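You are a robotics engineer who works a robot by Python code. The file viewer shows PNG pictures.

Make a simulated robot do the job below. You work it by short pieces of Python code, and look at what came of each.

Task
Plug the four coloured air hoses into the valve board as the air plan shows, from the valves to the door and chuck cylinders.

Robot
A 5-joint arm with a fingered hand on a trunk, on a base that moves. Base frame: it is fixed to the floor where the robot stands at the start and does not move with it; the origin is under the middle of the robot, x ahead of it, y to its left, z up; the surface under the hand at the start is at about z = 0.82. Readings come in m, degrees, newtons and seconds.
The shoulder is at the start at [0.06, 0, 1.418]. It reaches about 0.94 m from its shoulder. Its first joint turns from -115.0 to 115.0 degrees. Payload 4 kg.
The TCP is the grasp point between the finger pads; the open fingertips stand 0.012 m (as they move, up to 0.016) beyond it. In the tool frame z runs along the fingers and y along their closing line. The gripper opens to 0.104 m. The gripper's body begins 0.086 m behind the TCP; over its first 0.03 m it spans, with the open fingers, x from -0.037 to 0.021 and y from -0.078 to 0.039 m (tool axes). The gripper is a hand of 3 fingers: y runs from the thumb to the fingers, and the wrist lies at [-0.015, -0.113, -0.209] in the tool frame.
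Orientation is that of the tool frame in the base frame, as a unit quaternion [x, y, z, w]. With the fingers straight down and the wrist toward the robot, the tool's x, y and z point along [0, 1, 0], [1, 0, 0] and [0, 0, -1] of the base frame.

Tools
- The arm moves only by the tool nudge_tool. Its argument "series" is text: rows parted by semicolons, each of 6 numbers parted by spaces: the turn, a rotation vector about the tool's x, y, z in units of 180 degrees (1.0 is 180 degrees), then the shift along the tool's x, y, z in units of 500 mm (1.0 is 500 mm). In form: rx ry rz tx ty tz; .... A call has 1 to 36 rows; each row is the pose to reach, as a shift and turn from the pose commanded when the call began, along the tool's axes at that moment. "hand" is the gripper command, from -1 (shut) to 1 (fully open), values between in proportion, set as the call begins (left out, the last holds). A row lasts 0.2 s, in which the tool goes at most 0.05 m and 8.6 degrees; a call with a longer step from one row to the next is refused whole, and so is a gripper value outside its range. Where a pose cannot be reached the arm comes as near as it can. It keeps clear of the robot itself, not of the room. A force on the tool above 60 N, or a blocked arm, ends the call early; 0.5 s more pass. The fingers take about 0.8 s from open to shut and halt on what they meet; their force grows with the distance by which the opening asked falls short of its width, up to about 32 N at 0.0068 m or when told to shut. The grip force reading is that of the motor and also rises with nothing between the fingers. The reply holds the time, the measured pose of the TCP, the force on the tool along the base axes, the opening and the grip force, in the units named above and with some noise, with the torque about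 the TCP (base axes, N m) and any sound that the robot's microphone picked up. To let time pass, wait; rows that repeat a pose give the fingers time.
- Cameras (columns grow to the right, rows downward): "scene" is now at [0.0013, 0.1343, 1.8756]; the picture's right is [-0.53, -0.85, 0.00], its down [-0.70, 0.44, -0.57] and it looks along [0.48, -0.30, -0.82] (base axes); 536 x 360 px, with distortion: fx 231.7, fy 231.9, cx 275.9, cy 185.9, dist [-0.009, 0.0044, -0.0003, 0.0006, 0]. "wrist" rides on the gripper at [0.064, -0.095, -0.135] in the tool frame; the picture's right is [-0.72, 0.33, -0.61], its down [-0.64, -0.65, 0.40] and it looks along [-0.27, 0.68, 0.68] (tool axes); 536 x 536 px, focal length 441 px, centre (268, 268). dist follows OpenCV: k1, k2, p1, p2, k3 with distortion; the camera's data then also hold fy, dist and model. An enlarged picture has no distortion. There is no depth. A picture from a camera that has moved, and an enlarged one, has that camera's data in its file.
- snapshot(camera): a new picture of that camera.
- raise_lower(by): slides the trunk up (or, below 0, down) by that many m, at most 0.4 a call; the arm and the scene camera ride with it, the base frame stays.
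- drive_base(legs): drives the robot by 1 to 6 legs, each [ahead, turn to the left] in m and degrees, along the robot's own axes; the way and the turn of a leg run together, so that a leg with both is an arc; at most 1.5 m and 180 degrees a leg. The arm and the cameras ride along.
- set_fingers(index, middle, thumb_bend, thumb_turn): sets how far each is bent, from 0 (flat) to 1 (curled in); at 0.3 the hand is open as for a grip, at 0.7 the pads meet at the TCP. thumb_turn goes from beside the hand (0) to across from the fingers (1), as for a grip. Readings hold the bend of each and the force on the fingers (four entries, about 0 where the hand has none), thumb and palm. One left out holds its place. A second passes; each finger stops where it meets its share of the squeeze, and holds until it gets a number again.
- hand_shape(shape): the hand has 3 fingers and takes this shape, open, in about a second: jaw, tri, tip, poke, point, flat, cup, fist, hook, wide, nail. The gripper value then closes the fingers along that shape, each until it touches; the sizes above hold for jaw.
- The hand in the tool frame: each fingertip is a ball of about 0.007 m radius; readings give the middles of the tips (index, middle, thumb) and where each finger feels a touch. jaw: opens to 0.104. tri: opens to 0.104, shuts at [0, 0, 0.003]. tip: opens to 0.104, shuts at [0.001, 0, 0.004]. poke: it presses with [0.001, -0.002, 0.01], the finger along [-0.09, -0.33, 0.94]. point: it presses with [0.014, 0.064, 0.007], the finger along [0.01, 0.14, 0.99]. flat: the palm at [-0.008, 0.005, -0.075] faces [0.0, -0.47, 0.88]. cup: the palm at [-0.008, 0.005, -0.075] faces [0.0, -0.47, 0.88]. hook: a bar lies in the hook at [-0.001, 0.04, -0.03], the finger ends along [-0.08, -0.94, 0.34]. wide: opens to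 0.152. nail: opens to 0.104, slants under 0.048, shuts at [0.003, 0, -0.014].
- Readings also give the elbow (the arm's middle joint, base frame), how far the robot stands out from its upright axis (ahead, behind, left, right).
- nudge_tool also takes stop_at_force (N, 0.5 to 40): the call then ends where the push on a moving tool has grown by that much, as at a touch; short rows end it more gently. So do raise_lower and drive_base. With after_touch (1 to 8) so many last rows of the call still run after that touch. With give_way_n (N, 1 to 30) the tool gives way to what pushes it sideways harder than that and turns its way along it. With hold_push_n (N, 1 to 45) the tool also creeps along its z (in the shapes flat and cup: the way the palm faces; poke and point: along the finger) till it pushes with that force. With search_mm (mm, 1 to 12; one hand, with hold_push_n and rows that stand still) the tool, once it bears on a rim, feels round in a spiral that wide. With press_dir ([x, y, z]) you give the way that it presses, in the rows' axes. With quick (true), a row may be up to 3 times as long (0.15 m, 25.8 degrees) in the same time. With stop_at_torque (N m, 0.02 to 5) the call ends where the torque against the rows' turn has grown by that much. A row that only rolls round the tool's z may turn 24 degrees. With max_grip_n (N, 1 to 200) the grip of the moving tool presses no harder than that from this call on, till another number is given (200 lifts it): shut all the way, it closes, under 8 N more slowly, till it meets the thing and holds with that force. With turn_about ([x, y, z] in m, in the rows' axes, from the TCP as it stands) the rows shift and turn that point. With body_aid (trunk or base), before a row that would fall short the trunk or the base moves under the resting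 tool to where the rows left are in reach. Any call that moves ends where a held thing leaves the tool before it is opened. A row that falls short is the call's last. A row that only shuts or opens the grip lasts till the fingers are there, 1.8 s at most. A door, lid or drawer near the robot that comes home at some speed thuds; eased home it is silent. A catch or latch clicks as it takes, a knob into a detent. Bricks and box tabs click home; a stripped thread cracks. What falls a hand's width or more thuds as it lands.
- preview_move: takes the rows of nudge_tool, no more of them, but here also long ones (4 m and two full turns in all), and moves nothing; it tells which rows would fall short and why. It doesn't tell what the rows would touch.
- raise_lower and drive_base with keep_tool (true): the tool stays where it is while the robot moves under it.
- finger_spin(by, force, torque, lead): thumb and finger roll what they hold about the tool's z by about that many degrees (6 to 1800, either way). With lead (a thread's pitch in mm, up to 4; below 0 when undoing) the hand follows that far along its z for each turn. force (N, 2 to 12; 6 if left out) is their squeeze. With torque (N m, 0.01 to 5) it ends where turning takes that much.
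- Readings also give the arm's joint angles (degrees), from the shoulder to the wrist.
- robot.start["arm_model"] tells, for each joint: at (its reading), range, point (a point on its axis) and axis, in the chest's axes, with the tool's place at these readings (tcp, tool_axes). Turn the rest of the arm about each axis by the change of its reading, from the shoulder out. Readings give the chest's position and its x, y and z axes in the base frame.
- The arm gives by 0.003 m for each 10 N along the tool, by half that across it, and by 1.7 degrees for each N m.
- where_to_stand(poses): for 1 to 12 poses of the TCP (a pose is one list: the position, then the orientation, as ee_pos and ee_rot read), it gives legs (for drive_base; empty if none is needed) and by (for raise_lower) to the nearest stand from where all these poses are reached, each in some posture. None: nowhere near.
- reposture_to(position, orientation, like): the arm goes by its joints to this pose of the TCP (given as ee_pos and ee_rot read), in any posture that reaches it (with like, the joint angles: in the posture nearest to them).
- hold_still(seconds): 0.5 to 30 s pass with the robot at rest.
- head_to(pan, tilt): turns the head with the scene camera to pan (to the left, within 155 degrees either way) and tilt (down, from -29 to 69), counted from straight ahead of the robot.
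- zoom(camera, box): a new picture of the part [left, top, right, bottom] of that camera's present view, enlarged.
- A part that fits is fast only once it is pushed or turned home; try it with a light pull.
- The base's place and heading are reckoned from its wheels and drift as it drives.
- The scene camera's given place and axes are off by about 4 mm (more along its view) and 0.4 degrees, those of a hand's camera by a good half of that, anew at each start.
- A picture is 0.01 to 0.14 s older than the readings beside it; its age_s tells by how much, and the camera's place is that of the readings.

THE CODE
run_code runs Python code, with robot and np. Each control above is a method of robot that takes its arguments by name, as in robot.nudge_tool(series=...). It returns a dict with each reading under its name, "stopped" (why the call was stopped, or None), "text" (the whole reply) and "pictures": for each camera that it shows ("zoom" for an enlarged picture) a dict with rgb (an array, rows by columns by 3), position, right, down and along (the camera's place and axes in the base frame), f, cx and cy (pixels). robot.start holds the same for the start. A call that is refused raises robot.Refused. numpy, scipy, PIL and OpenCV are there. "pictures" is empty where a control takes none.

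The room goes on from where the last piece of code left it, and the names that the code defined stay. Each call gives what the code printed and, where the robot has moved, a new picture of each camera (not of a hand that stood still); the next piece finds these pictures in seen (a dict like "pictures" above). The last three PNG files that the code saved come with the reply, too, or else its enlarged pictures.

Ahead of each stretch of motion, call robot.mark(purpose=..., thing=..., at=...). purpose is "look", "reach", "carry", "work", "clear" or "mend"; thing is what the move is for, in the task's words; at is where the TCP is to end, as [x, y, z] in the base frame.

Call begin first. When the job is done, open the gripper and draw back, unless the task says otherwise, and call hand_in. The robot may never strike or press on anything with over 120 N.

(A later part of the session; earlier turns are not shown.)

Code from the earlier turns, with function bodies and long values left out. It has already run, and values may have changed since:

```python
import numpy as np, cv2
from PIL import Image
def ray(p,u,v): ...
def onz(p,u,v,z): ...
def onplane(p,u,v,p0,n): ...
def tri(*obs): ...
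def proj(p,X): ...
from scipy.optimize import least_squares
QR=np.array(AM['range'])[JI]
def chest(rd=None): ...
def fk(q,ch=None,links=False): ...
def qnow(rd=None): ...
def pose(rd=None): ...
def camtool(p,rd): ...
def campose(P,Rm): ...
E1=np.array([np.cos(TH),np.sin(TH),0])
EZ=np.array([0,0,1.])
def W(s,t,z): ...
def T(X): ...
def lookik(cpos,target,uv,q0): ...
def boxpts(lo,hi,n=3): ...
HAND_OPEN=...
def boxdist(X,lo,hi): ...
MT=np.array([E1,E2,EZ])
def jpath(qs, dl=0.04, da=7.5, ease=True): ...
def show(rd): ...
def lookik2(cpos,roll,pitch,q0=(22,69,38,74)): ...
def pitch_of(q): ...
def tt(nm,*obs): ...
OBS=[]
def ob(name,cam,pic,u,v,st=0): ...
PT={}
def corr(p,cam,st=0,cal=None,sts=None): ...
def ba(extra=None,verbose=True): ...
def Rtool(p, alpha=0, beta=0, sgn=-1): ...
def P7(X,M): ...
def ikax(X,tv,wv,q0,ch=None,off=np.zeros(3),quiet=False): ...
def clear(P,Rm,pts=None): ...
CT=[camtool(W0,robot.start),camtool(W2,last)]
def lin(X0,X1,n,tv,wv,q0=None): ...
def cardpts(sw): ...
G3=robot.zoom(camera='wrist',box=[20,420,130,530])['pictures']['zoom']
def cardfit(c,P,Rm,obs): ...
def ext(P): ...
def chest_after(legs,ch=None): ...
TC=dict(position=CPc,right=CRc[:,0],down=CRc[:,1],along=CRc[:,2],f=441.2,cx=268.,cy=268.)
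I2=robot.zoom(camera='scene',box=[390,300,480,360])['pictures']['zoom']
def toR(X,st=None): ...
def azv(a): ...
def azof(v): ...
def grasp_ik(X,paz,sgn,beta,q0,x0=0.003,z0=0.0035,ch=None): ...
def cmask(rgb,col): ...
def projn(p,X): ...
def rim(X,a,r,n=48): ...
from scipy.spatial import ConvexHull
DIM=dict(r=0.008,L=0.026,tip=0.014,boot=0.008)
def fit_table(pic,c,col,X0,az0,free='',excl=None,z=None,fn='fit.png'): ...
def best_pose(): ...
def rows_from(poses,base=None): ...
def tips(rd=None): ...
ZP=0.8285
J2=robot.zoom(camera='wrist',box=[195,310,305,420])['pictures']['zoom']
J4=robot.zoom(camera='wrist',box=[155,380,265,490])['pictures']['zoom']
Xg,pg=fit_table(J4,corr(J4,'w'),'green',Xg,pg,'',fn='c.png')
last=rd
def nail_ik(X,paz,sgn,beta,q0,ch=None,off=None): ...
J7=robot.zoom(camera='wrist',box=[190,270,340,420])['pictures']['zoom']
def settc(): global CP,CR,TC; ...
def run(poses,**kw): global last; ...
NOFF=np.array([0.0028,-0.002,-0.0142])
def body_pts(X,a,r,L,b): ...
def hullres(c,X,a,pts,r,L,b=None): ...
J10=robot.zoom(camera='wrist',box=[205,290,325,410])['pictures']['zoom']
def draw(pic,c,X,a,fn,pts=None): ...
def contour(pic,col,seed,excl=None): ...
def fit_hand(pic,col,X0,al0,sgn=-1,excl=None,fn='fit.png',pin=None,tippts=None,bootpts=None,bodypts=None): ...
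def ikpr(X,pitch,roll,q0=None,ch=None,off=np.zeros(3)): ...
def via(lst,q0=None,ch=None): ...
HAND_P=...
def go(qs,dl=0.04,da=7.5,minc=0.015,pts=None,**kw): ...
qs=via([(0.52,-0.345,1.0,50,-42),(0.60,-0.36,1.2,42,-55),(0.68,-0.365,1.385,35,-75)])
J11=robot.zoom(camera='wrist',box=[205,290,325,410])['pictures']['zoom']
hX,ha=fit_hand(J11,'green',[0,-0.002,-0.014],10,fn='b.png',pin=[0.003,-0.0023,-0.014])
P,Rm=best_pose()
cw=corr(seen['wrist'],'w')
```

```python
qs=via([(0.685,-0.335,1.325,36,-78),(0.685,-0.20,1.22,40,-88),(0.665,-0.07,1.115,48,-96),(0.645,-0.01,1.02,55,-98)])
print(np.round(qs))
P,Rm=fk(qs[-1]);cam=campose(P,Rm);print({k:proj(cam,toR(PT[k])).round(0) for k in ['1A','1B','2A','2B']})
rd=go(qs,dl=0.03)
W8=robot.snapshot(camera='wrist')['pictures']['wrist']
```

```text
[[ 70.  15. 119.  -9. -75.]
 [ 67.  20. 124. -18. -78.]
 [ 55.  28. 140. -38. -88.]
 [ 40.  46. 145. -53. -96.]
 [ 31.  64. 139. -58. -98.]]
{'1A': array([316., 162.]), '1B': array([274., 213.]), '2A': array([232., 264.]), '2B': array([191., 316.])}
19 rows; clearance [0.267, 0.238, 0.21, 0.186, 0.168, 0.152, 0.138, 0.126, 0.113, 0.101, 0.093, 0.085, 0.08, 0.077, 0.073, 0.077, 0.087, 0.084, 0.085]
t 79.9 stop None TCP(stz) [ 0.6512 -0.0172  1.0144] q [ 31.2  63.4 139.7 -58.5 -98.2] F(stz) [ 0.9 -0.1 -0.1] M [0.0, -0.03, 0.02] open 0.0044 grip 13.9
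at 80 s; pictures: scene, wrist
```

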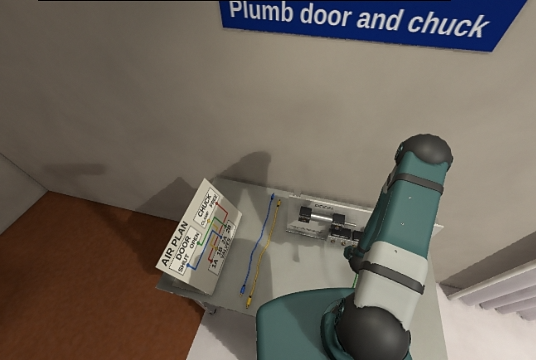

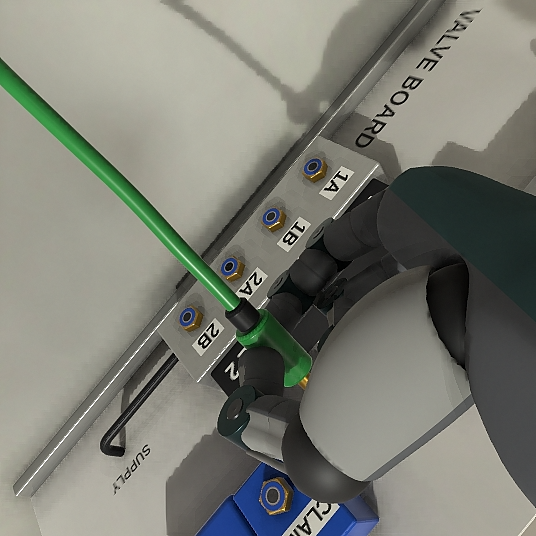

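```python
L1=robot.zoom(camera='wrist',box=[165,245,255,335])['pictures']['zoom']
L2=robot.zoom(camera='wrist',box=[250,145,340,235])['pictures']['zoom']
L3=robot.zoom(camera='wrist',box=[230,446,320,536])['pictures']['zoom']
J12=robot.zoom(camera='wrist',box=[205,290,325,410])['pictures']['zoom']
def ring(pic,seed,rad=45):
    # centre of the blue ring round a port's mouth
    m=cmask(pic['rgb'],'blue');yy,xx=np.mgrid[:m.shape[0],:m.shape[1]];m[(xx-seed[0])**2+(yy-seed[1])**2>rad**2]=0
    cs,h=cv2.findContours(m,cv2.RETR_CCOMP,cv2.CHAIN_APPROX_NONE);cs=sorted(cs,key=len)[::-1][:2]
    es=[cv2.fitEllipse(c) for c in cs if len(c)>20];print([(np.round(np.array(e[0])+0.5,1).tolist(),np.round(e[1],1).tolist()) for e in es])
    return np.array(es[0][0])+0.5
for pic,k in [(L1,'2B'),(L1,'2A'),(L2,'1B'),(L2,'1A')]:
    s=proj(corr(pic,'w',1),PT[k]);print(k,s.round(1),end=' ');ring(pic,s,60)
print(proj(corr(L3,'w',1),PT['CLAMP']))
hX,ha=fit_hand(J12,'green',[0,-0.002,-0.014],10,fn='b.png',pin=[0.003,-0.0023,-0.014])
Image.fromarray(L1['rgb']).save('a.png');Image.fromarray(L3['rgb']).save('c.png')
```

```text
2B [136.6 445.4] [([131.8, 433.5], [83.4, 106.8]), ([132.5, 428.9], [52.1, 74.9])]
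2A [385.  144.1] [([381.8, 132.7], [84.4, 107.9]), ([382.3, 129.4], [52.9, 73.8])]
1B [131.2 441.1] [([124.9, 428.8], [83.5, 110.2]), ([125.1, 426.3], [53.1, 74.2])]
1A [377.2 142.2] [([373.2, 130.7], [81.8, 112.9]), ([373.8, 128.5], [52.1, 75.7])]
[268.8711 314.6917]
in hand [ 0.0023 -0.0007 -0.0165] tip [-0.0243 -0.0004 -0.0116] alpha 10.5 yaw 0.5 inl 0.82
at 80 s; pictures: b.png, a.png, c.png
```

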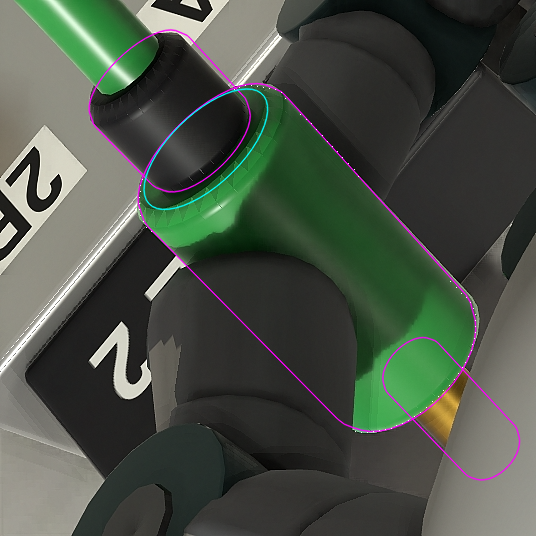

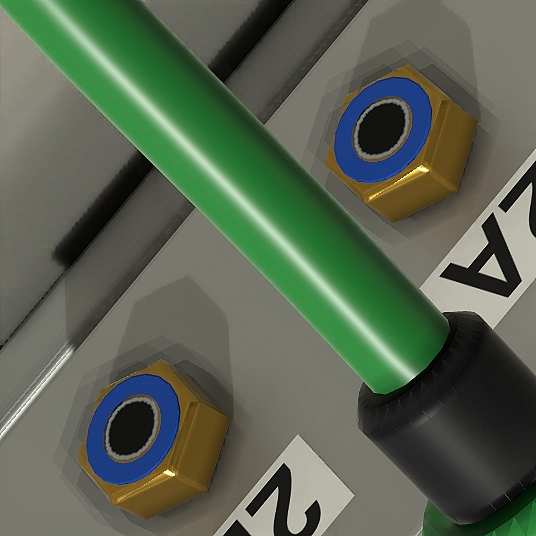

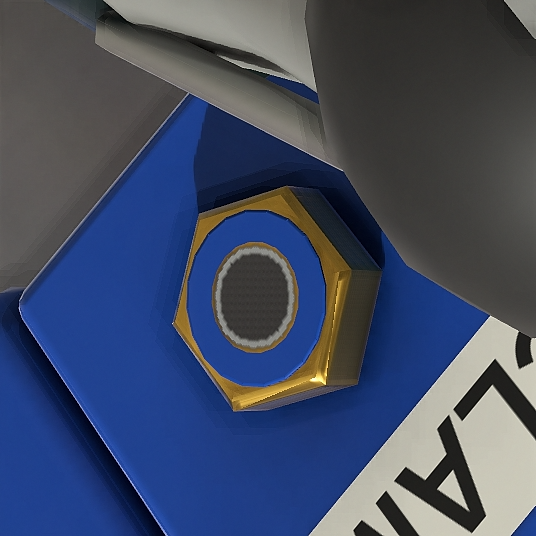

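```python
ob('2B','w',L1,132,429,1);ob('2A','w',L1,382,129.5,1);ob('1B','w',L2,125,426,1);ob('1A','w',L2,374,128.3,1);ob('CLAMP','w',L3,256,297,1)
ob('bar','w',W8,13,489,1)
OBS[:]=[o for o in OBS if o[0] not in('bar','vbox')]
ob('rRtip','s',I2,136,163,1)
def ext(P):
    r=[(P['SHUT'][2]-P['OPEN'][2])/0.0003,(P['CLAMP'][2]-P['FREE'][2])/0.0003]+[(P['1A'][2]-P[k][2])/0.0003 for k in ['1B','2A','2B']]
    r+=list((P['1B']-(2*P['1A']+P['2B'])/3)/0.0002)+list((P['2A']-(P['1A']+2*P['2B'])/3)/0.0002)
    e=P['SHUT']-P['FREE'];e[2]=0;e/=np.linalg.norm(e);n=np.cross(e,EZ)
    r+=[(P['1A']-P['2B'])@n/0.0003,(P['SHUT']-P['OPEN'])@n/0.0003,(P['CLAMP']-P['FREE'])@n/0.0003]
    return r
ba(ext,verbose=False);settc()
PORTS=['1A','1B','2A','2B','SHUT','OPEN','CLAMP','FREE']
for k in PORTS:print(k,T(PT[k]),T(toR(PT[k])))
def normal():
    e=toR(PT['SHUT'])-toR(PT['FREE']);e[2]=0;e/=np.linalg.norm(e);return np.cross(e,EZ)
NB=normal();print(azof(NB))
print('2B by this view alone',T(onplane(corr(L1,'w'),132,429,toR(PT['2B']),NB)))
hX,ha=fit_hand(J12,'green',[0,-0.002,-0.014],10,fn='b.png',pin=[0.003,-0.0023,-0.014])
TIPL=DIM['L']/2+DIM['tip']
def ins_q(port,d,hX,ha,q0,lean=0,dt=0,dz=0):
    # plug tip d metres into the port; lean tips the plug up by that many degrees
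    NB=normal();w=NB*np.cos(np.radians(lean))+EZ*np.sin(np.radians(lean))
    return ikax(toR(PT[port])+NB*d+np.cross(EZ,NB)*dt+EZ*dz,ha,w,q0,off=hX+ha*TIPL)
for d in [-0.03,0,0.013]:
    q=ins_q('2B',d,hX,ha,[40,70,100,0,-110]);print(d,q,pitch_of(q),clear(*fk(q),HAND_P),T(fk(q,links=True)[2][3]))
```

```text
cost 30.309694860295192 n 193 w [ 0.0005 -0.0012  0.0013  0.0042 -0.0064 -0.0036] s [-0.0026  0.0008  0.0051  0.0069  0.0009  0.0003] {1: array([-0.0013, -0.0049,  0.0043])}
1A [0.7403 0.0941 0.8862] [0.7411 0.096  0.8862]
1B [0.7409 0.0462 0.8862] [0.7415 0.0481 0.8862]
2A [ 0.7415 -0.0017  0.8862] [0.7419 0.0001 0.8862]
2B [ 0.7422 -0.0496  0.8862] [ 0.7424 -0.0478  0.8862]
SHUT [0.7387 0.2426 1.0199] [0.7402 0.2445 1.0199]
OPEN [0.7403 0.1024 1.0198] [0.7412 0.1043 1.0198]
CLAMP [ 0.7425 -0.0772  1.02  ] [ 0.7427 -0.0753  1.02  ]
FREE [ 0.7437 -0.1773  1.0201] [ 0.7434 -0.1754  1.0201]
0.43174704982660506
2B by this view alone [ 0.7424 -0.0476  0.8862]
in hand [ 0.0012  0.0001 -0.0149] tip [-0.0253  0.0004 -0.0099] alpha 10.5 yaw 0.7 inl 0.82
-0.03 [  35.8062   78.9133  104.5765  -12.7064 -112.7434] 80.78241883679028 {'board': 0.075, 'cyl': 0.043, 'valve': 0.042, 'table': 0.043} [ 0.6642 -0.0102  1.1077]
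0 [  34.6305   79.3037   99.5336   -7.999  -111.5524] 80.83743839329979 {'board': 0.045, 'cyl': 0.013, 'valve': 0.012, 'table': 0.043} [ 0.6942 -0.0107  1.1078]
0.013 [  34.1697   79.5979   97.2125   -5.9516 -111.0857] 80.85776768475431 {'board': 0.032, 'cyl': 0.003, 'valve': 0.0, 'table': 0.043} [ 0.7072 -0.0109  1.1079]
at 80 s; pictures: b.png
```

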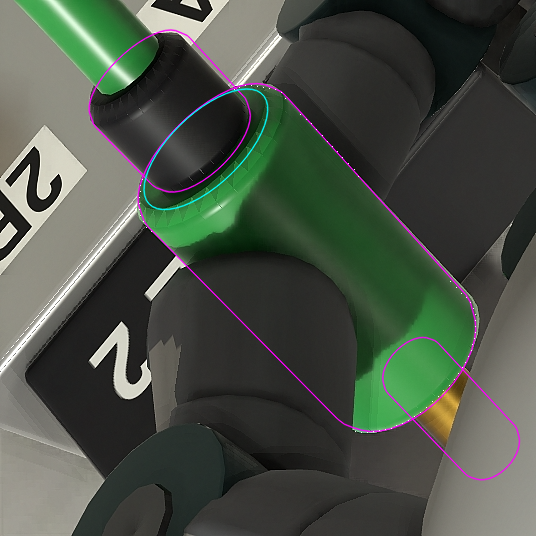

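```python
qs=[qnow(),ins_q('2B',-0.05,hX,ha,[40,70,100,0,-110],2,0.003,0.035),ins_q('2B',-0.012,hX,ha,[40,70,100,0,-110],2)]
rd=go(qs,dl=0.025,da=5,minc=0.012)
J13=robot.zoom(camera='wrist',box=[205,290,325,410])['pictures']['zoom']
hX,ha=fit_hand(J13,'green',hX,10,fn='b.png',pin=[0.003,-0.0015,-0.014])
def tiperr(port):
    P,Rm=best_pose();NB=normal();M=np.array([NB,np.cross(EZ,NB),EZ]);e=M@(P+Rm@(hX+ha*TIPL)-toR(PT[port]));a=M@Rm@ha
    print('tip - port (in,left,up) mm',(e*1000).round(1),'dir deg',np.degrees(a[1:]).round(1));return e
tiperr('2B')
K2=robot.zoom(camera='scene',box=[320,210,410,290])['pictures']['zoom']
Image.fromarray(K2['rgb']).save('a.png')
```

```text
9 rows; clearance [0.089, 0.09, 0.089, 0.087, 0.084, 0.072, 0.052, 0.034, 0.025]
t 82.2 stop None TCP(stz) [ 0.7072 -0.0563  0.8727] q [  34.9   79.5  102.7  -13.3 -112. ] F(stz) [ 1.4  0.6 -0.6] M [0.02, 0.0, 0.0] open 0.0044 grip 14.4
in hand [ 0.001   0.0006 -0.0142] tip [-0.0254  0.0011 -0.0086] alpha 11.9 yaw 1.1 inl 0.86
tip - port (in,left,up) mm [-11.5   0.8  -3.6] dir deg [-0.2  0.6]
at 83 s; pictures: scene, wrist, b.png, a.png
```

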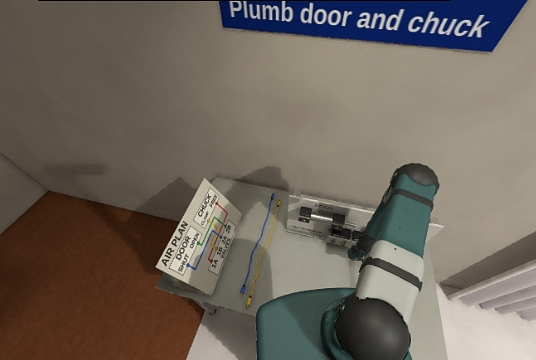

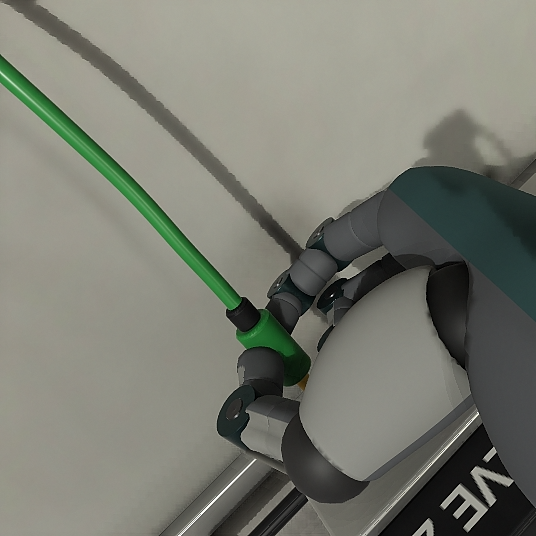

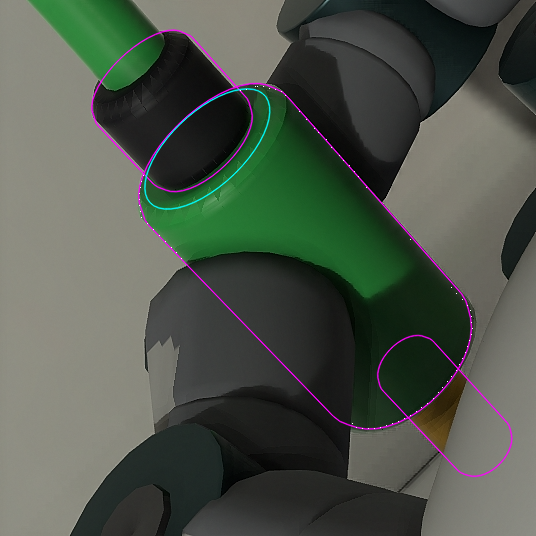

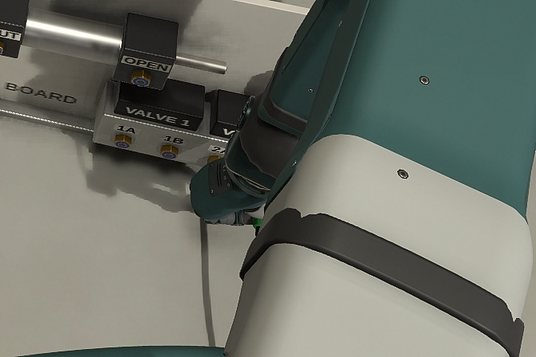

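```python
def feed(port,ds,lean=1,dt=0,dz=0,**kw):
    q=qnow();ps=[]
    for d in ds:
        q=ins_q(port,d,hX,ha,q,lean,dt,dz);ps.append(fk(q))
    rd=run(ps,**kw);e=tiperr(port);print(rd['finger forces'],[l for l in rd['text'].split('\n') if 'sound' in l or 'mean' in l or 'click' in l]);return rd,e
rd,e=feed('2B',[-0.008,-0.005],dz=-0.0006)
robot.mark(purpose="work",thing="green hose plug into valve port 2B",at=fk(ins_q('2B',0.013,hX,ha,qnow()))[0].tolist())
rd,e=feed('2B',[-0.003,-0.001,0.001,0.003,0.005,0.007],dz=-0.0006,stop_at_force=4)
J14=robot.zoom(camera='wrist',box=[205,290,325,410])['pictures']['zoom']
h2=fit_hand(J14,'green',hX,10,fn='b.png',pin=[0.003,-0.0015,-0.014])
```

```text
t 83.9 stop None TCP(stz) [ 0.7126 -0.0572  0.8753] q [  34.9   79.1  102.3  -13.  -111.9] F(stz) [ 0.1  0.2 -0.1] M [0.0, 0.02, -0.01] open 0.0044 grip 14.2
tip - port (in,left,up) mm [-5.6 -0.7  0.6] dir deg [-0.4  1.1]
[14.4, 0.0, 0.0, 0.1, 14.2, 0.1] []
t 85.9 stop stopped in row 6: the force on the tool changed by as much as was asked; the commanded pose now lies on the row's line, as far along as the tool got TCP(stz) [ 0.7204 -0.056   0.8742] q [  34.4   79.5  100.9  -12.  -112. ] F(stz) [-2.8  1.1 -1.6] M [-0.02, 0.0, 0.01] open 0.0041 grip 13.9
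tip - port (in,left,up) mm [ 2.2  0.  -0.6] dir deg [0.2 1.1]
[14.0, 0.0, 0.0, 0.0, 12.8, 0.1] []
in hand [ 0.001   0.0001 -0.0136] tip [-0.0255 -0.0019 -0.0088] alpha 10.3 yaw -4.1 inl 0.95
at 86 s; pictures: scene, wrist, b.png
```

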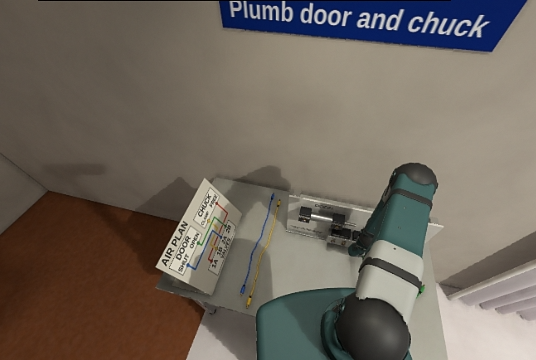

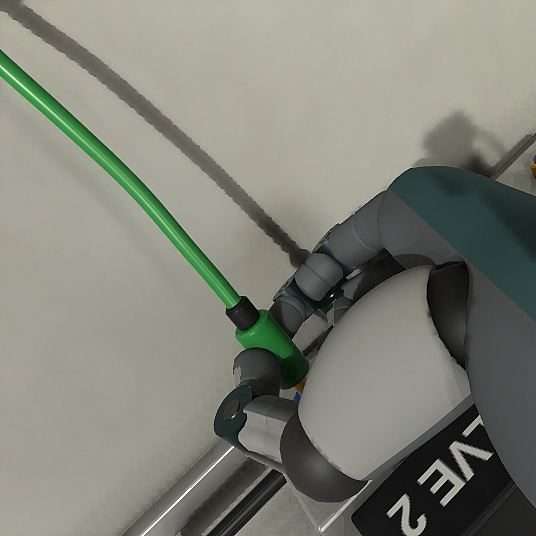

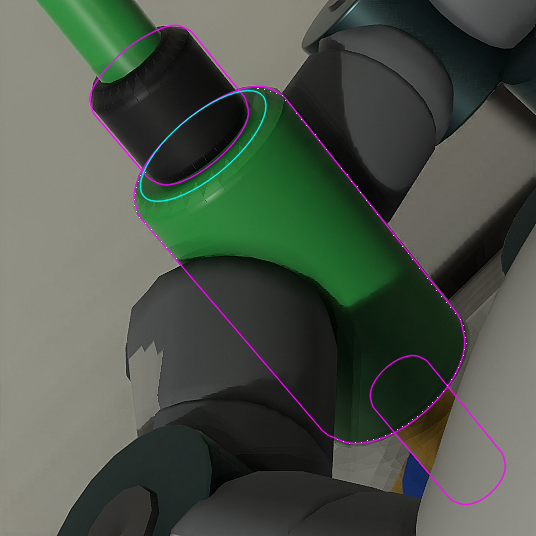

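```python
def overlay(port,box,hp=None,fn='a.png',gain=1.8):
    z=robot.zoom(camera='wrist',box=box)['pictures']['zoom'];c=corr(z,'w');im=np.clip(z['rgb'].astype(float)*gain,0,255).astype(np.uint8)
    X=toR(PT[port]);NB=normal()
    for r_ in (0.00325,0.0065): cv2.polylines(im,[((projn(c,rim(X,NB,r_))-0.5)*16).astype(np.int32)],True,(255,0,0),1,cv2.LINE_AA,4)
    if hp is not None:
        P,Rm=best_pose();a=Rm@hp[1];Xc=P+Rm@hp[0]
        uv=projn(c,body_pts(Xc+a*(DIM['L']/2+DIM['tip']/2),a,0.003,DIM['tip'],0.0007))-0.5;cv2.polylines(im,[(uv[ConvexHull(uv).vertices]*16).astype(np.int32)],True,(255,0,255),1,cv2.LINE_AA,4)
    Image.fromarray(im).save(fn);return z
hX,ha=h2;tiperr('2B');print(last['fingertips'],last['touch'])
overlay('2B',[270,355,340,425],h2)
rd=robot.hold_still(seconds=0.6);last=rd;print(MT@np.array(rd['ft_force']),rd['text'])
```

```text
tip - port (in,left,up) mm [ 2.9 -0.8  1.4] dir deg [-2.8  5.7]
[[0.0048, 0.0068, -0.0148], [-0.0092, -0.0019, -0.0587], [0.0044, -0.0135, -0.0143]] [[0.0029, 0.0039, -0.0124], None, [0.0054, -0.0102, -0.0147]]
[-0.9206  0.0508  0.2   ] t: 87.2
ee_pos: [0.7029, -0.1747, 0.8752]
ee_rot: [0.049, 0.931, -0.352, 0.081]
ft_force: [-0.9, 0.2, 0.2]
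mean force: [-0.43, -0.17, -0.36]
moment: [-0.04, -0.02, 0.02]
opening: 0.0048
grasp_force: 14.0
shape: nail
bend: [0.76, 1.0, 0.5, 1.0]
finger forces: [13.8, 0.0, 0.0, 0.1, 13.6, 0.0]
fingertips: [[0.0073, 0.0074, -0.0133], [-0.0092, -0.0019, -0.0587], [0.0034, -0.0131, -0.0152]]
touch: [[0.0072, 0.0053, -0.0151], -, [0.0054, -0.0096, -0.0135]]
joint angles: [34.4, 79.5, 0.0, 100.8, 0.0, -11.8, -112.0]
elbow: [0.6463, -0.1047, 1.4576]
trunk travel left (down, up): [-0.948, 0.042]
robot x, y, heading: [0.2749, 0.0258, 9.9]
stands out: [0.438, 0.286, 0.326, 0.326]
chest position: [0.2739, 0.0254, 1.4353]
chest axes: [[0.9844, 0.1762, 0.0], [-0.1762, 0.9844, 0.0], [0.0, 0.0, 1.0]]
head pan, tilt: [-4.9, 52.0]
at 87 s; pictures: scene, wrist, a.png
```

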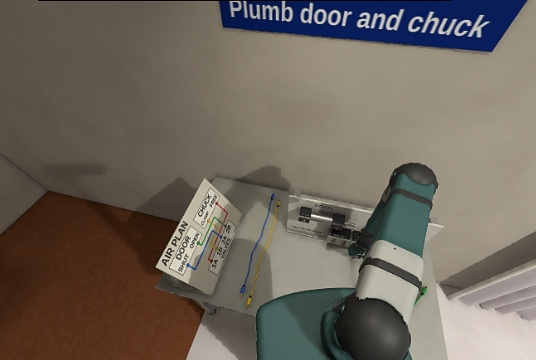

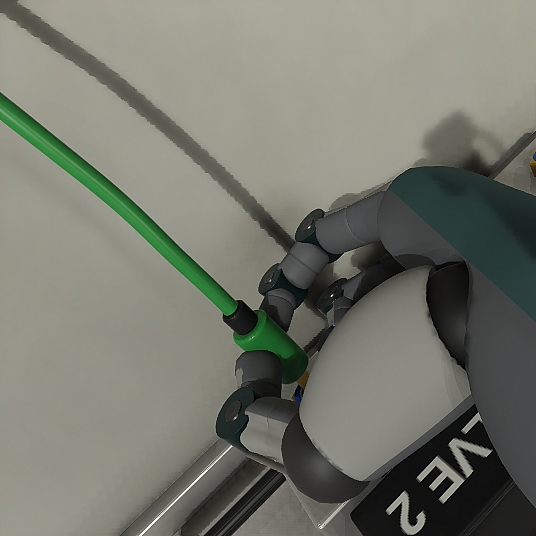

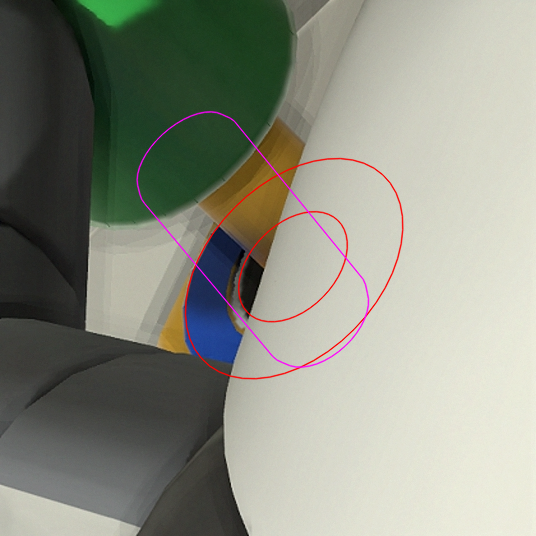

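```python
J15=robot.zoom(camera='wrist',box=[205,290,325,410])['pictures']['zoom']
h2=fit_hand(J15,'green',hX,10,fn='b.png',pin=[0.003,-0.0015,-0.014])
hX,ha=h2;tiperr('2B')
overlay('2B',[270,355,340,425],h2)
K3=robot.zoom(camera='scene',box=[380,255,470,315])['pictures']['zoom'];Image.fromarray(K3['rgb']).save('c.png')
```

```text
in hand [ 0.0019  0.0002 -0.0137] tip [-0.0242  0.0031 -0.0072] alpha 13.9 yaw 6.2 inl 0.95
tip - port (in,left,up) mm [ 2.   1.7 -3.3] dir deg [ 2.7 -3.8]
at 87 s; pictures: b.png, a.png, c.png
```

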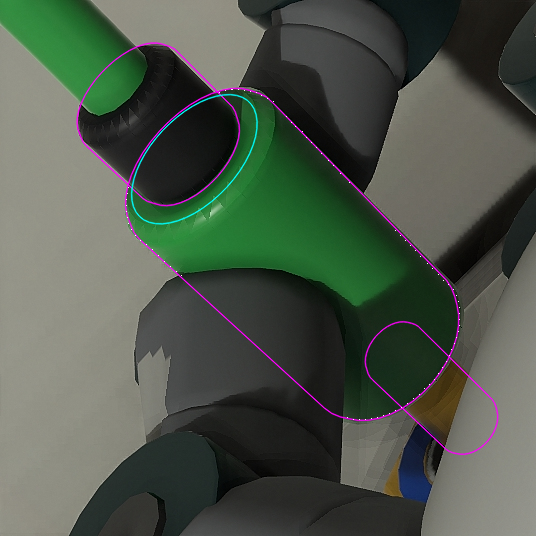

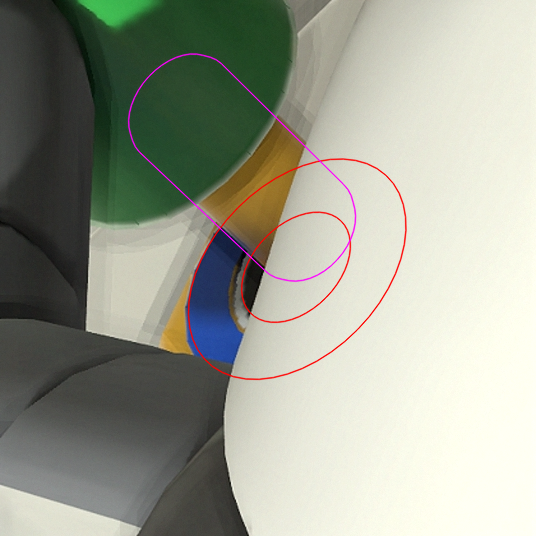

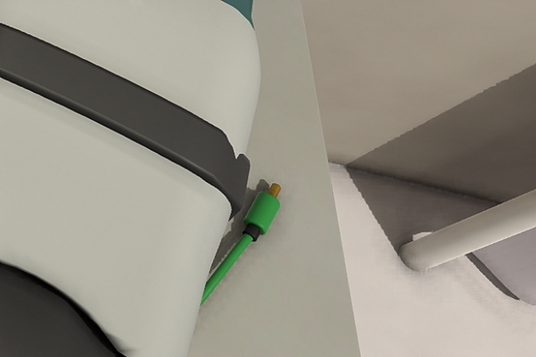

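```python
BIAS=[0.0035]
def meas(col,al0=None,sgn=-1,fn='b.png',box=None,**kw):
    global hX,ha,JZ
    JZ=robot.zoom(camera='wrist',box=box or [205,290,325,410])['pictures']['zoom']
    X,a=fit_hand(JZ,col,hX,np.degrees(np.arcsin(ha[2])) if al0 is None else al0,sgn,fn=fn,**kw)
    d=X-TC['position'];hX,ha=X-d/np.linalg.norm(d)*BIAS[0],a
    return hX,ha
meas('green');print(hX);tiperr('2B')
q=qnow();ps=[]
q1=ins_q('2B',-0.0025,hX,ha,q,-2,0.001,0);q2=ins_q('2B',-0.0025,hX,ha,q,-1,0,0)
rd=run([fk(q1),fk(q2)]);meas('green');tiperr('2B');print(rd['fingertips'],rd['touch'])
overlay('2B',[270,355,340,425],(hX,ha))
```

```text
in hand [ 0.0019  0.0002 -0.0137] tip [-0.0242  0.0032 -0.0072] alpha 13.8 yaw 6.2 inl 0.92
[ 0.0032 -0.0017 -0.0162]
tip - port (in,left,up) mm [ 0.2  1.7 -0.5] dir deg [ 2.7 -3.8]
t 87.9 stop None TCP(stz) [ 0.7196 -0.0584  0.8737] q [  34.7   79.6  102.5  -16.6 -109.5] F(stz) [ 0.2  1.1 -1. ] M [-0.01, -0.02, -0.02] open 0.0045 grip 14.1
in hand [ 0.0009  0.0001 -0.0141] tip [-0.0255  0.0014 -0.0089] alpha 11.0 yaw 2.9 inl 0.89
tip - port (in,left,up) mm [-1.  -1.   3.3] dir deg [-0.6  3.4]
[[0.0064, 0.0076, -0.0141], [-0.0092, -0.0019, -0.0587], [0.0034, -0.0131, -0.0152]] [[0.0049, 0.0045, -0.0133], None, [0.0034, -0.0104, -0.0148]]
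at 89 s; pictures: scene, wrist, b.png, a.png
```

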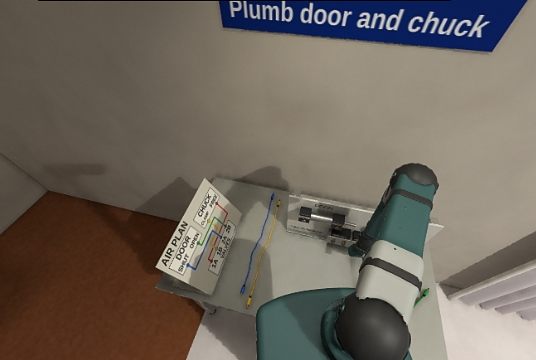

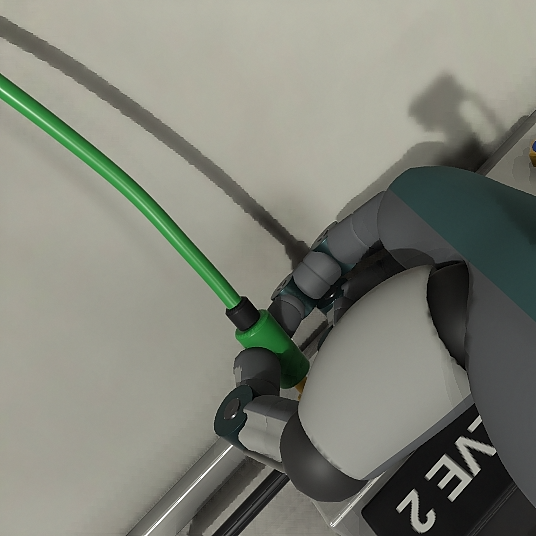

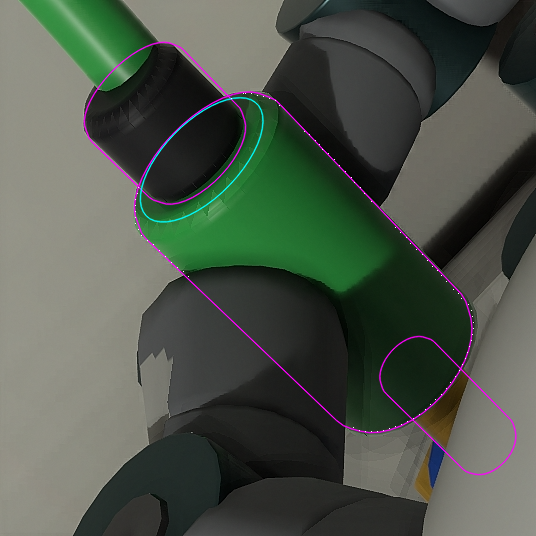

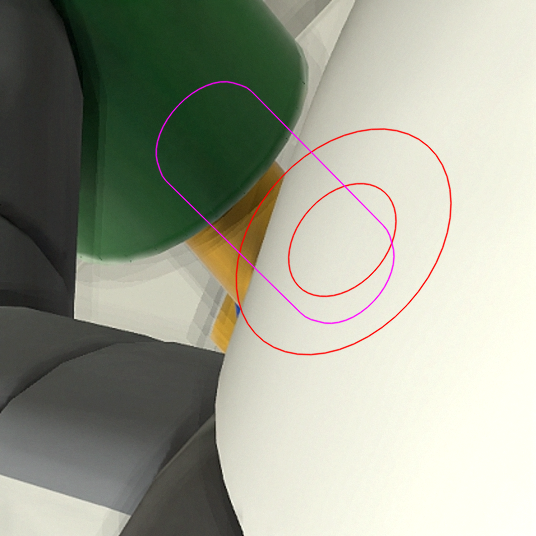

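```python
import time,io,contextlib
def quick(col,n=8,box=[205,290,325,410],dt=0.0):
    out=[]
    for i in range(n):
        z=robot.zoom(camera='wrist',box=box);p=z['pictures']['zoom'];m=cmask(p['rgb'],col)
        nn,lab,st,cen=cv2.connectedComponentsWithStats(m);k=1+np.argmax(st[1:,4]);mo=cv2.moments((lab==k).astype(np.uint8))
        ang=0.5*np.degrees(np.arctan2(2*mo['mu11'],mo['mu20']-mo['mu02']))
        print(z.get('taken'),p['age_s'],cen[k].round(1),round(ang,1),p['position']);out.append(p);time.sleep(dt)
    return out
ims=quick('green',12,dt=0.07)
Image.fromarray(np.vstack([np.hstack([cv2.resize(p['rgb'],(268,268)) for p in ims[i:i+4]]) for i in (0,4,8)])).save('a.png')
```

```text
None 0.021 [318.  258.8] 47.3 [ 0.6028 -0.1463  1.0192]
None 0.021 [318.  258.8] 47.3 [ 0.6028 -0.1463  1.0192]
None 0.021 [318.  258.6] 47.2 [ 0.6028 -0.1463  1.0192]
None 0.021 [317.9 258.1] 47.1 [ 0.6028 -0.1463  1.0192]
None 0.021 [318.  258.8] 47.3 [ 0.6028 -0.1463  1.0192]
None 0.021 [317.8 258.1] 47.1 [ 0.6028 -0.1463  1.0192]
None 0.021 [317.9 258.4] 47.2 [ 0.6028 -0.1463  1.0192]
None 0.021 [317.9 258.1] 47.1 [ 0.6028 -0.1463  1.0192]
None 0.021 [318.1 258.9] 47.3 [ 0.6028 -0.1463  1.0192]
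None 0.021 [318.  258.7] 47.3 [ 0.6028 -0.1463  1.0192]
None 0.021 [318.  258.8] 47.3 [ 0.6028 -0.1463  1.0192]
None 0.021 [318.  259.1] 47.3 [ 0.6028 -0.1463  1.0192]
at 89 s; pictures: a.png
```

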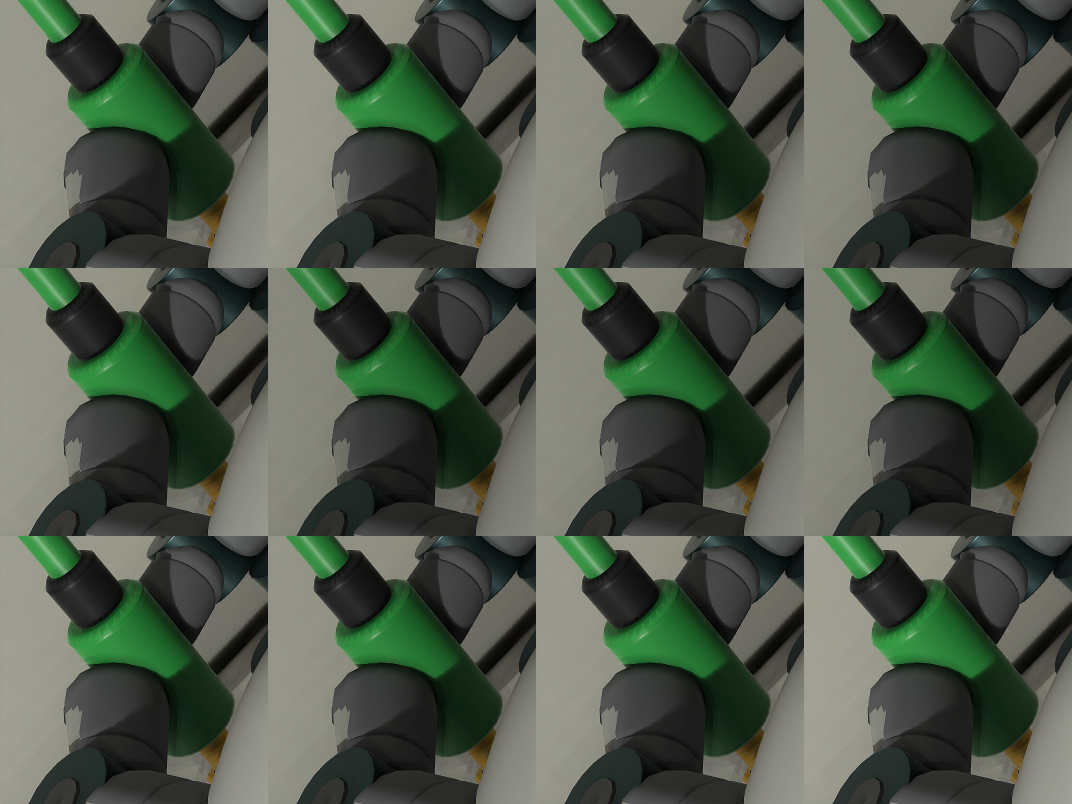

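```python
def ang_of(col,box=[205,290,325,410]):
    p=robot.zoom(camera='wrist',box=box)['pictures']['zoom'];m=cmask(p['rgb'],col)
    nn,lab,st,cen=cv2.connectedComponentsWithStats(m);k=1+np.argmax(st[1:,4]);mo=cv2.moments((lab==k).astype(np.uint8))
    return p,cen[k].round(1),round(0.5*np.degrees(np.arctan2(2*mo['mu11'],mo['mu20']-mo['mu02'])),1)
ims=[]
for i in range(6):
    rd=robot.hold_still(seconds=0.5);last=rd;p,c_,a_=ang_of('green');ims.append(p)
    print(rd['t'],c_,a_,rd['fingertips'][0],rd['fingertips'][2],rd['finger forces'],rd['bend'],rd.get('mean force'))
Image.fromarray(np.vstack([np.hstack([cv2.resize(p['rgb'],(300,300)) for p in ims[i:i+3]]) for i in (0,3)])).save('a.png')
```

```text
89.3 [317.9 258.6] 47.2 [0.004, 0.0072, -0.0137] [0.006, -0.0133, -0.0144] [13.4, 0.1, 0.0, 0.0, 13.0, 0.1] [0.75, 1.0, 0.5, 1.0] [-0.01, 0.41, -0.07]
89.8 [319.6 258. ] 46.7 [0.004, 0.0072, -0.0137] [0.0048, -0.013, -0.0145] [13.8, 0.0, 0.0, 0.0, 13.5, 0.1] [0.75, 1.0, 0.5, 1.0] [0.3, 0.04, -0.02]
90.3 [321.3 257.1] 46.0 [0.004, 0.0072, -0.0137] [0.0044, -0.0129, -0.0152] [13.9, 0.0, 0.1, 0.1, 13.8, 0.0] [0.75, 1.0, 0.5, 1.0] [-0.04, 0.27, -0.11]
90.9 [321.4 257.9] 46.2 [0.004, 0.0072, -0.0137] [0.0044, -0.0129, -0.0152] [14.0, 0.0, 0.0, 0.0, 13.8, 0.1] [0.75, 1.0, 0.5, 1.0] [-0.06, 0.11, -0.2]
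91.4 [321.3 257.5] 46.1 [0.004, 0.0072, -0.0137] [0.0044, -0.0129, -0.0152] [14.0, 0.0, 0.0, 0.0, 13.8, 0.1] [0.75, 1.0, 0.5, 1.0] [0.16, 0.29, 0.04]
91.9 [321.3 257.8] 46.1 [0.004, 0.0072, -0.0137] [0.0044, -0.0129, -0.0152] [14.1, 0.0, 0.0, 0.0, 13.7, 0.0] [0.75, 1.0, 0.5, 1.0] [0.45, 0.05, -0.57]
at 92 s; pictures: scene, wrist, a.png
```

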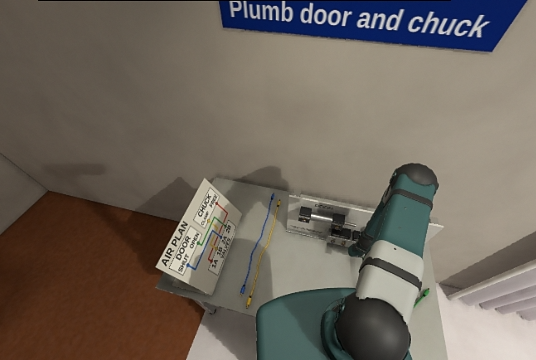

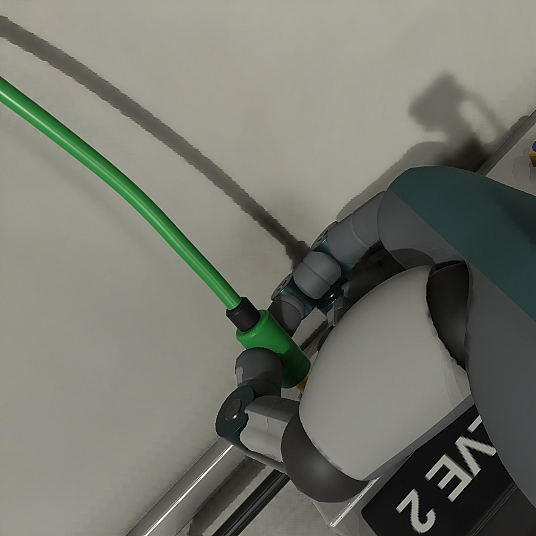

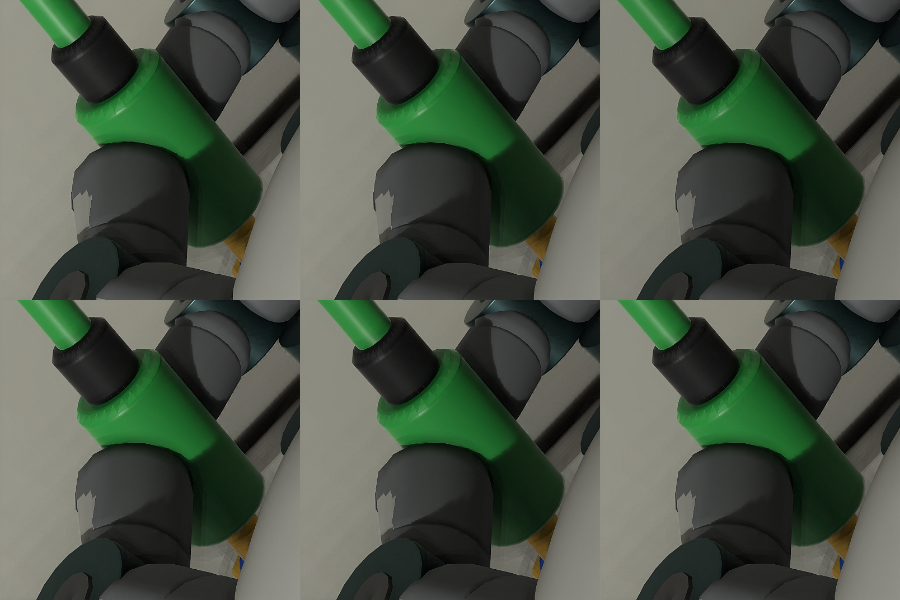

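```python
meas('green');tiperr('2B')
q=ins_q('2B',-0.002,hX,ha,qnow(),1)
rd=run([fk(q)]*2);meas('green');tiperr('2B');print(rd['fingertips'],rd['touch'])
overlay('2B',[270,355,340,425],(hX,ha))
```

```text
in hand [ 0.0008  0.0003 -0.0138] tip [-0.0256 -0.0004 -0.0083] alpha 11.7 yaw -1.4 inl 0.89
tip - port (in,left,up) mm [-1.  -2.7  4.1] dir deg [-4.3  5.7]
t 92.7 stop None TCP(stz) [ 0.7166 -0.0572  0.8722] q [  34.6   79.7  100.    -9.2 -113.8] F(stz) [ 0.3  0.7 -0.7] M [0.04, -0.04, 0.01] open 0.0042 grip 14.3
in hand [-0.      0.0008 -0.0138] tip [-0.0266  0.002  -0.0089] alpha 10.6 yaw 2.6 inl 0.91
tip - port (in,left,up) mm [-2.9  1.3 -1.7] dir deg [ 3.6 -1.1]
[[0.004, 0.0078, -0.0133], [-0.0092, -0.0019, -0.0587], [0.0028, -0.0119, -0.0153]] [[0.0041, 0.0056, -0.0144], None, [0.004, -0.0098, -0.0155]]
at 94 s; pictures: scene, wrist, b.png, a.png
```

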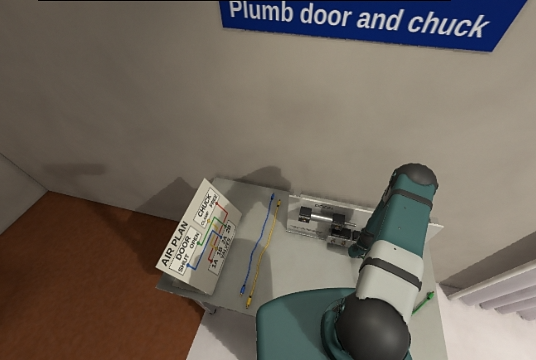

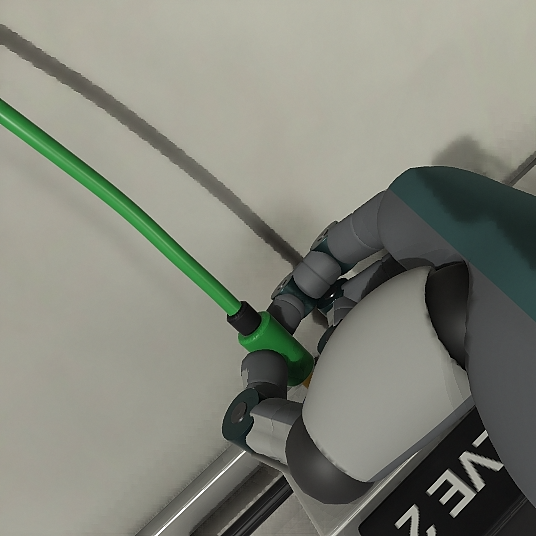

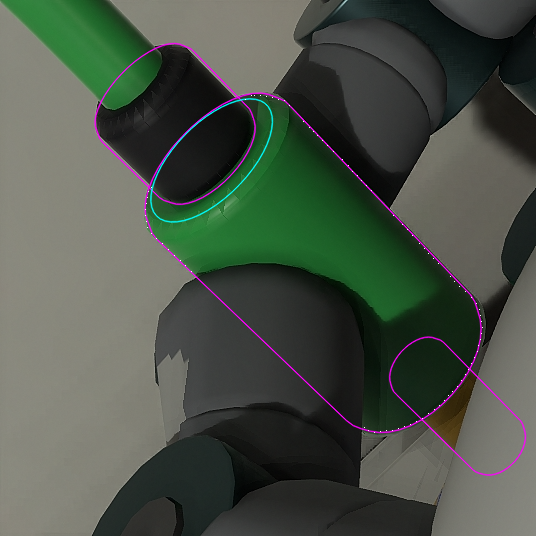

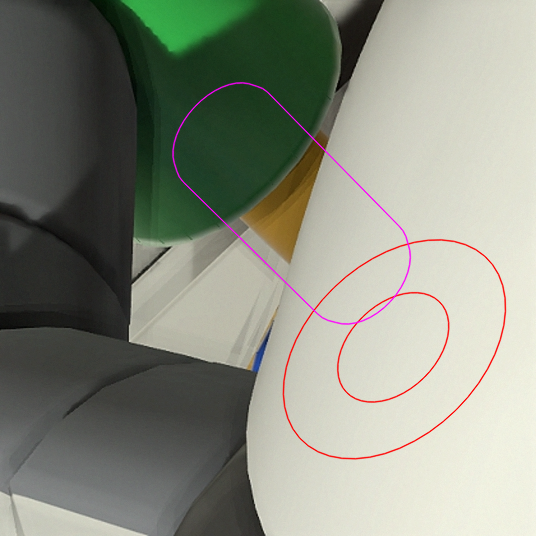

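```python
meas('green');tiperr('2B')
overlay('2B',[270,355,340,425],(hX,ha))
```

```text
in hand [-0.0004  0.0013 -0.0136] tip [-0.027  0.003 -0.009] alpha 9.9 yaw 3.7 inl 0.93
tip - port (in,left,up) mm [-2.6  2.1 -2.1] dir deg [ 4.9 -1.3]
at 94 s; pictures: b.png, a.png
```

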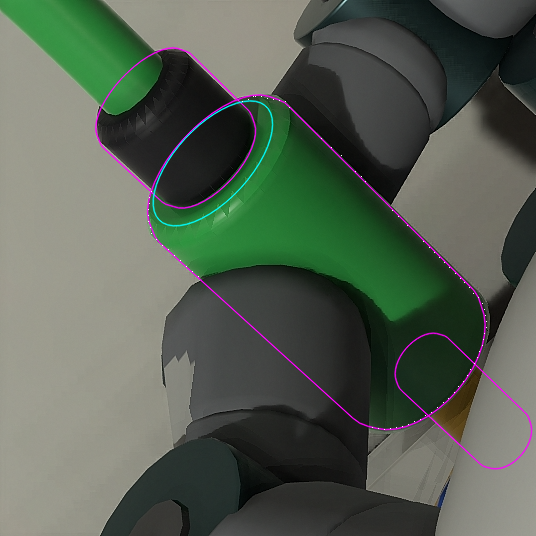

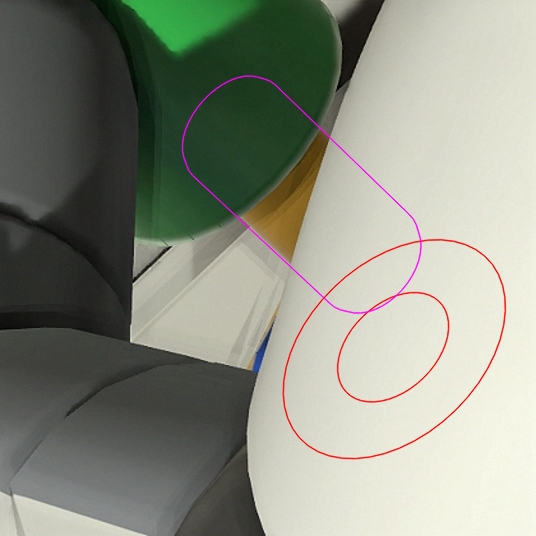

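```python
for p in ims: print(p['position'],p['along'],p['right'])
d=np.array([c[0] for c in CT]);print(d.std(0),len(d))
M1=robot.zoom(camera='wrist',box=[270,370,436,536])['pictures']['zoom']
Image.fromarray(np.clip(M1['rgb']*1.5,0,255).astype(np.uint8)).save('a.png')
```

```text
[ 0.6028 -0.1463  1.0192] [ 0.4898  0.0177 -0.8716] [0.691  0.6018 0.4005]
[ 0.6028 -0.1463  1.0192] [ 0.4898  0.0177 -0.8716] [0.691  0.6018 0.4005]
[ 0.6028 -0.1463  1.0192] [ 0.4897  0.0177 -0.8717] [0.691  0.6018 0.4005]
[ 0.6028 -0.1463  1.0192] [ 0.4897  0.0177 -0.8717] [0.691  0.6018 0.4005]
[ 0.6028 -0.1463  1.0192] [ 0.4897  0.0177 -0.8717] [0.691  0.6018 0.4005]
[ 0.6028 -0.1463  1.0192] [ 0.4897  0.0177 -0.8717] [0.691  0.6018 0.4005]
[0.0012 0.001  0.0008] 17
at 94 s; pictures: a.png
```

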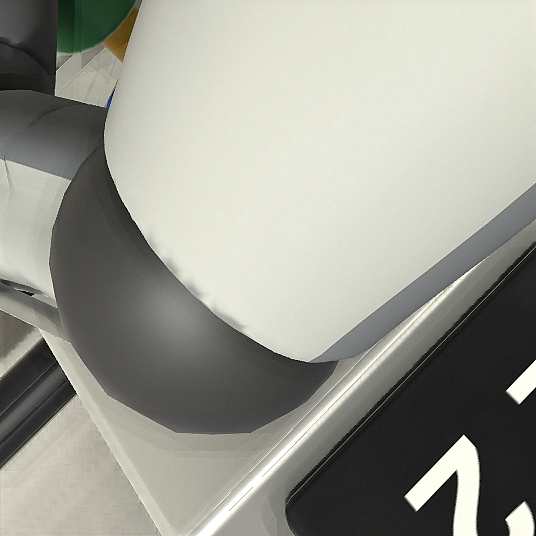

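```python
c15=corr(J15,'w');c15.update(f=441.2,cx=268.,cy=268.)
cn=corr(robot.snapshot(camera='wrist')['pictures']['wrist'],'w');NB=normal()
for uv,uv2,off in [((322,529),(326.7,536.3),0.008),((352,520),(358.9,528),0.011)]:
    X=onplane(c15,*uv,toR(PT['2B'])+NB*off,NB);print(T(X),proj(cn,X),uv2)
X=toR(PT['2B']);print(proj(cn,X),[ (proj(cn,X+v*0.001)-proj(cn,X)).round(2) for v in (NB,np.cross(EZ,NB),EZ)])
meas('green',tippts=[(409,403),(448,441),(465,374)]);tiperr('2B')
```

```text
[ 0.7506 -0.0735  0.9268] [334.6069 541.3026] (326.7, 536.3)
[ 0.7535 -0.0648  0.9298] [365.3803 532.8094] (358.9, 528)
[321.2854 400.2549] [array([1.35, 1.57]), array([ 1.89, -1.8 ]), array([1.19, 1.27])]
in hand [-0.0002  0.001  -0.014 ] tip [-0.0267  0.0029 -0.009 ] alpha 10.6 yaw 4.0 inl 0.92
tip - port (in,left,up) mm [-2.8  2.  -2.1] dir deg [ 4.7 -2. ]
at 94 s; pictures: b.png
```

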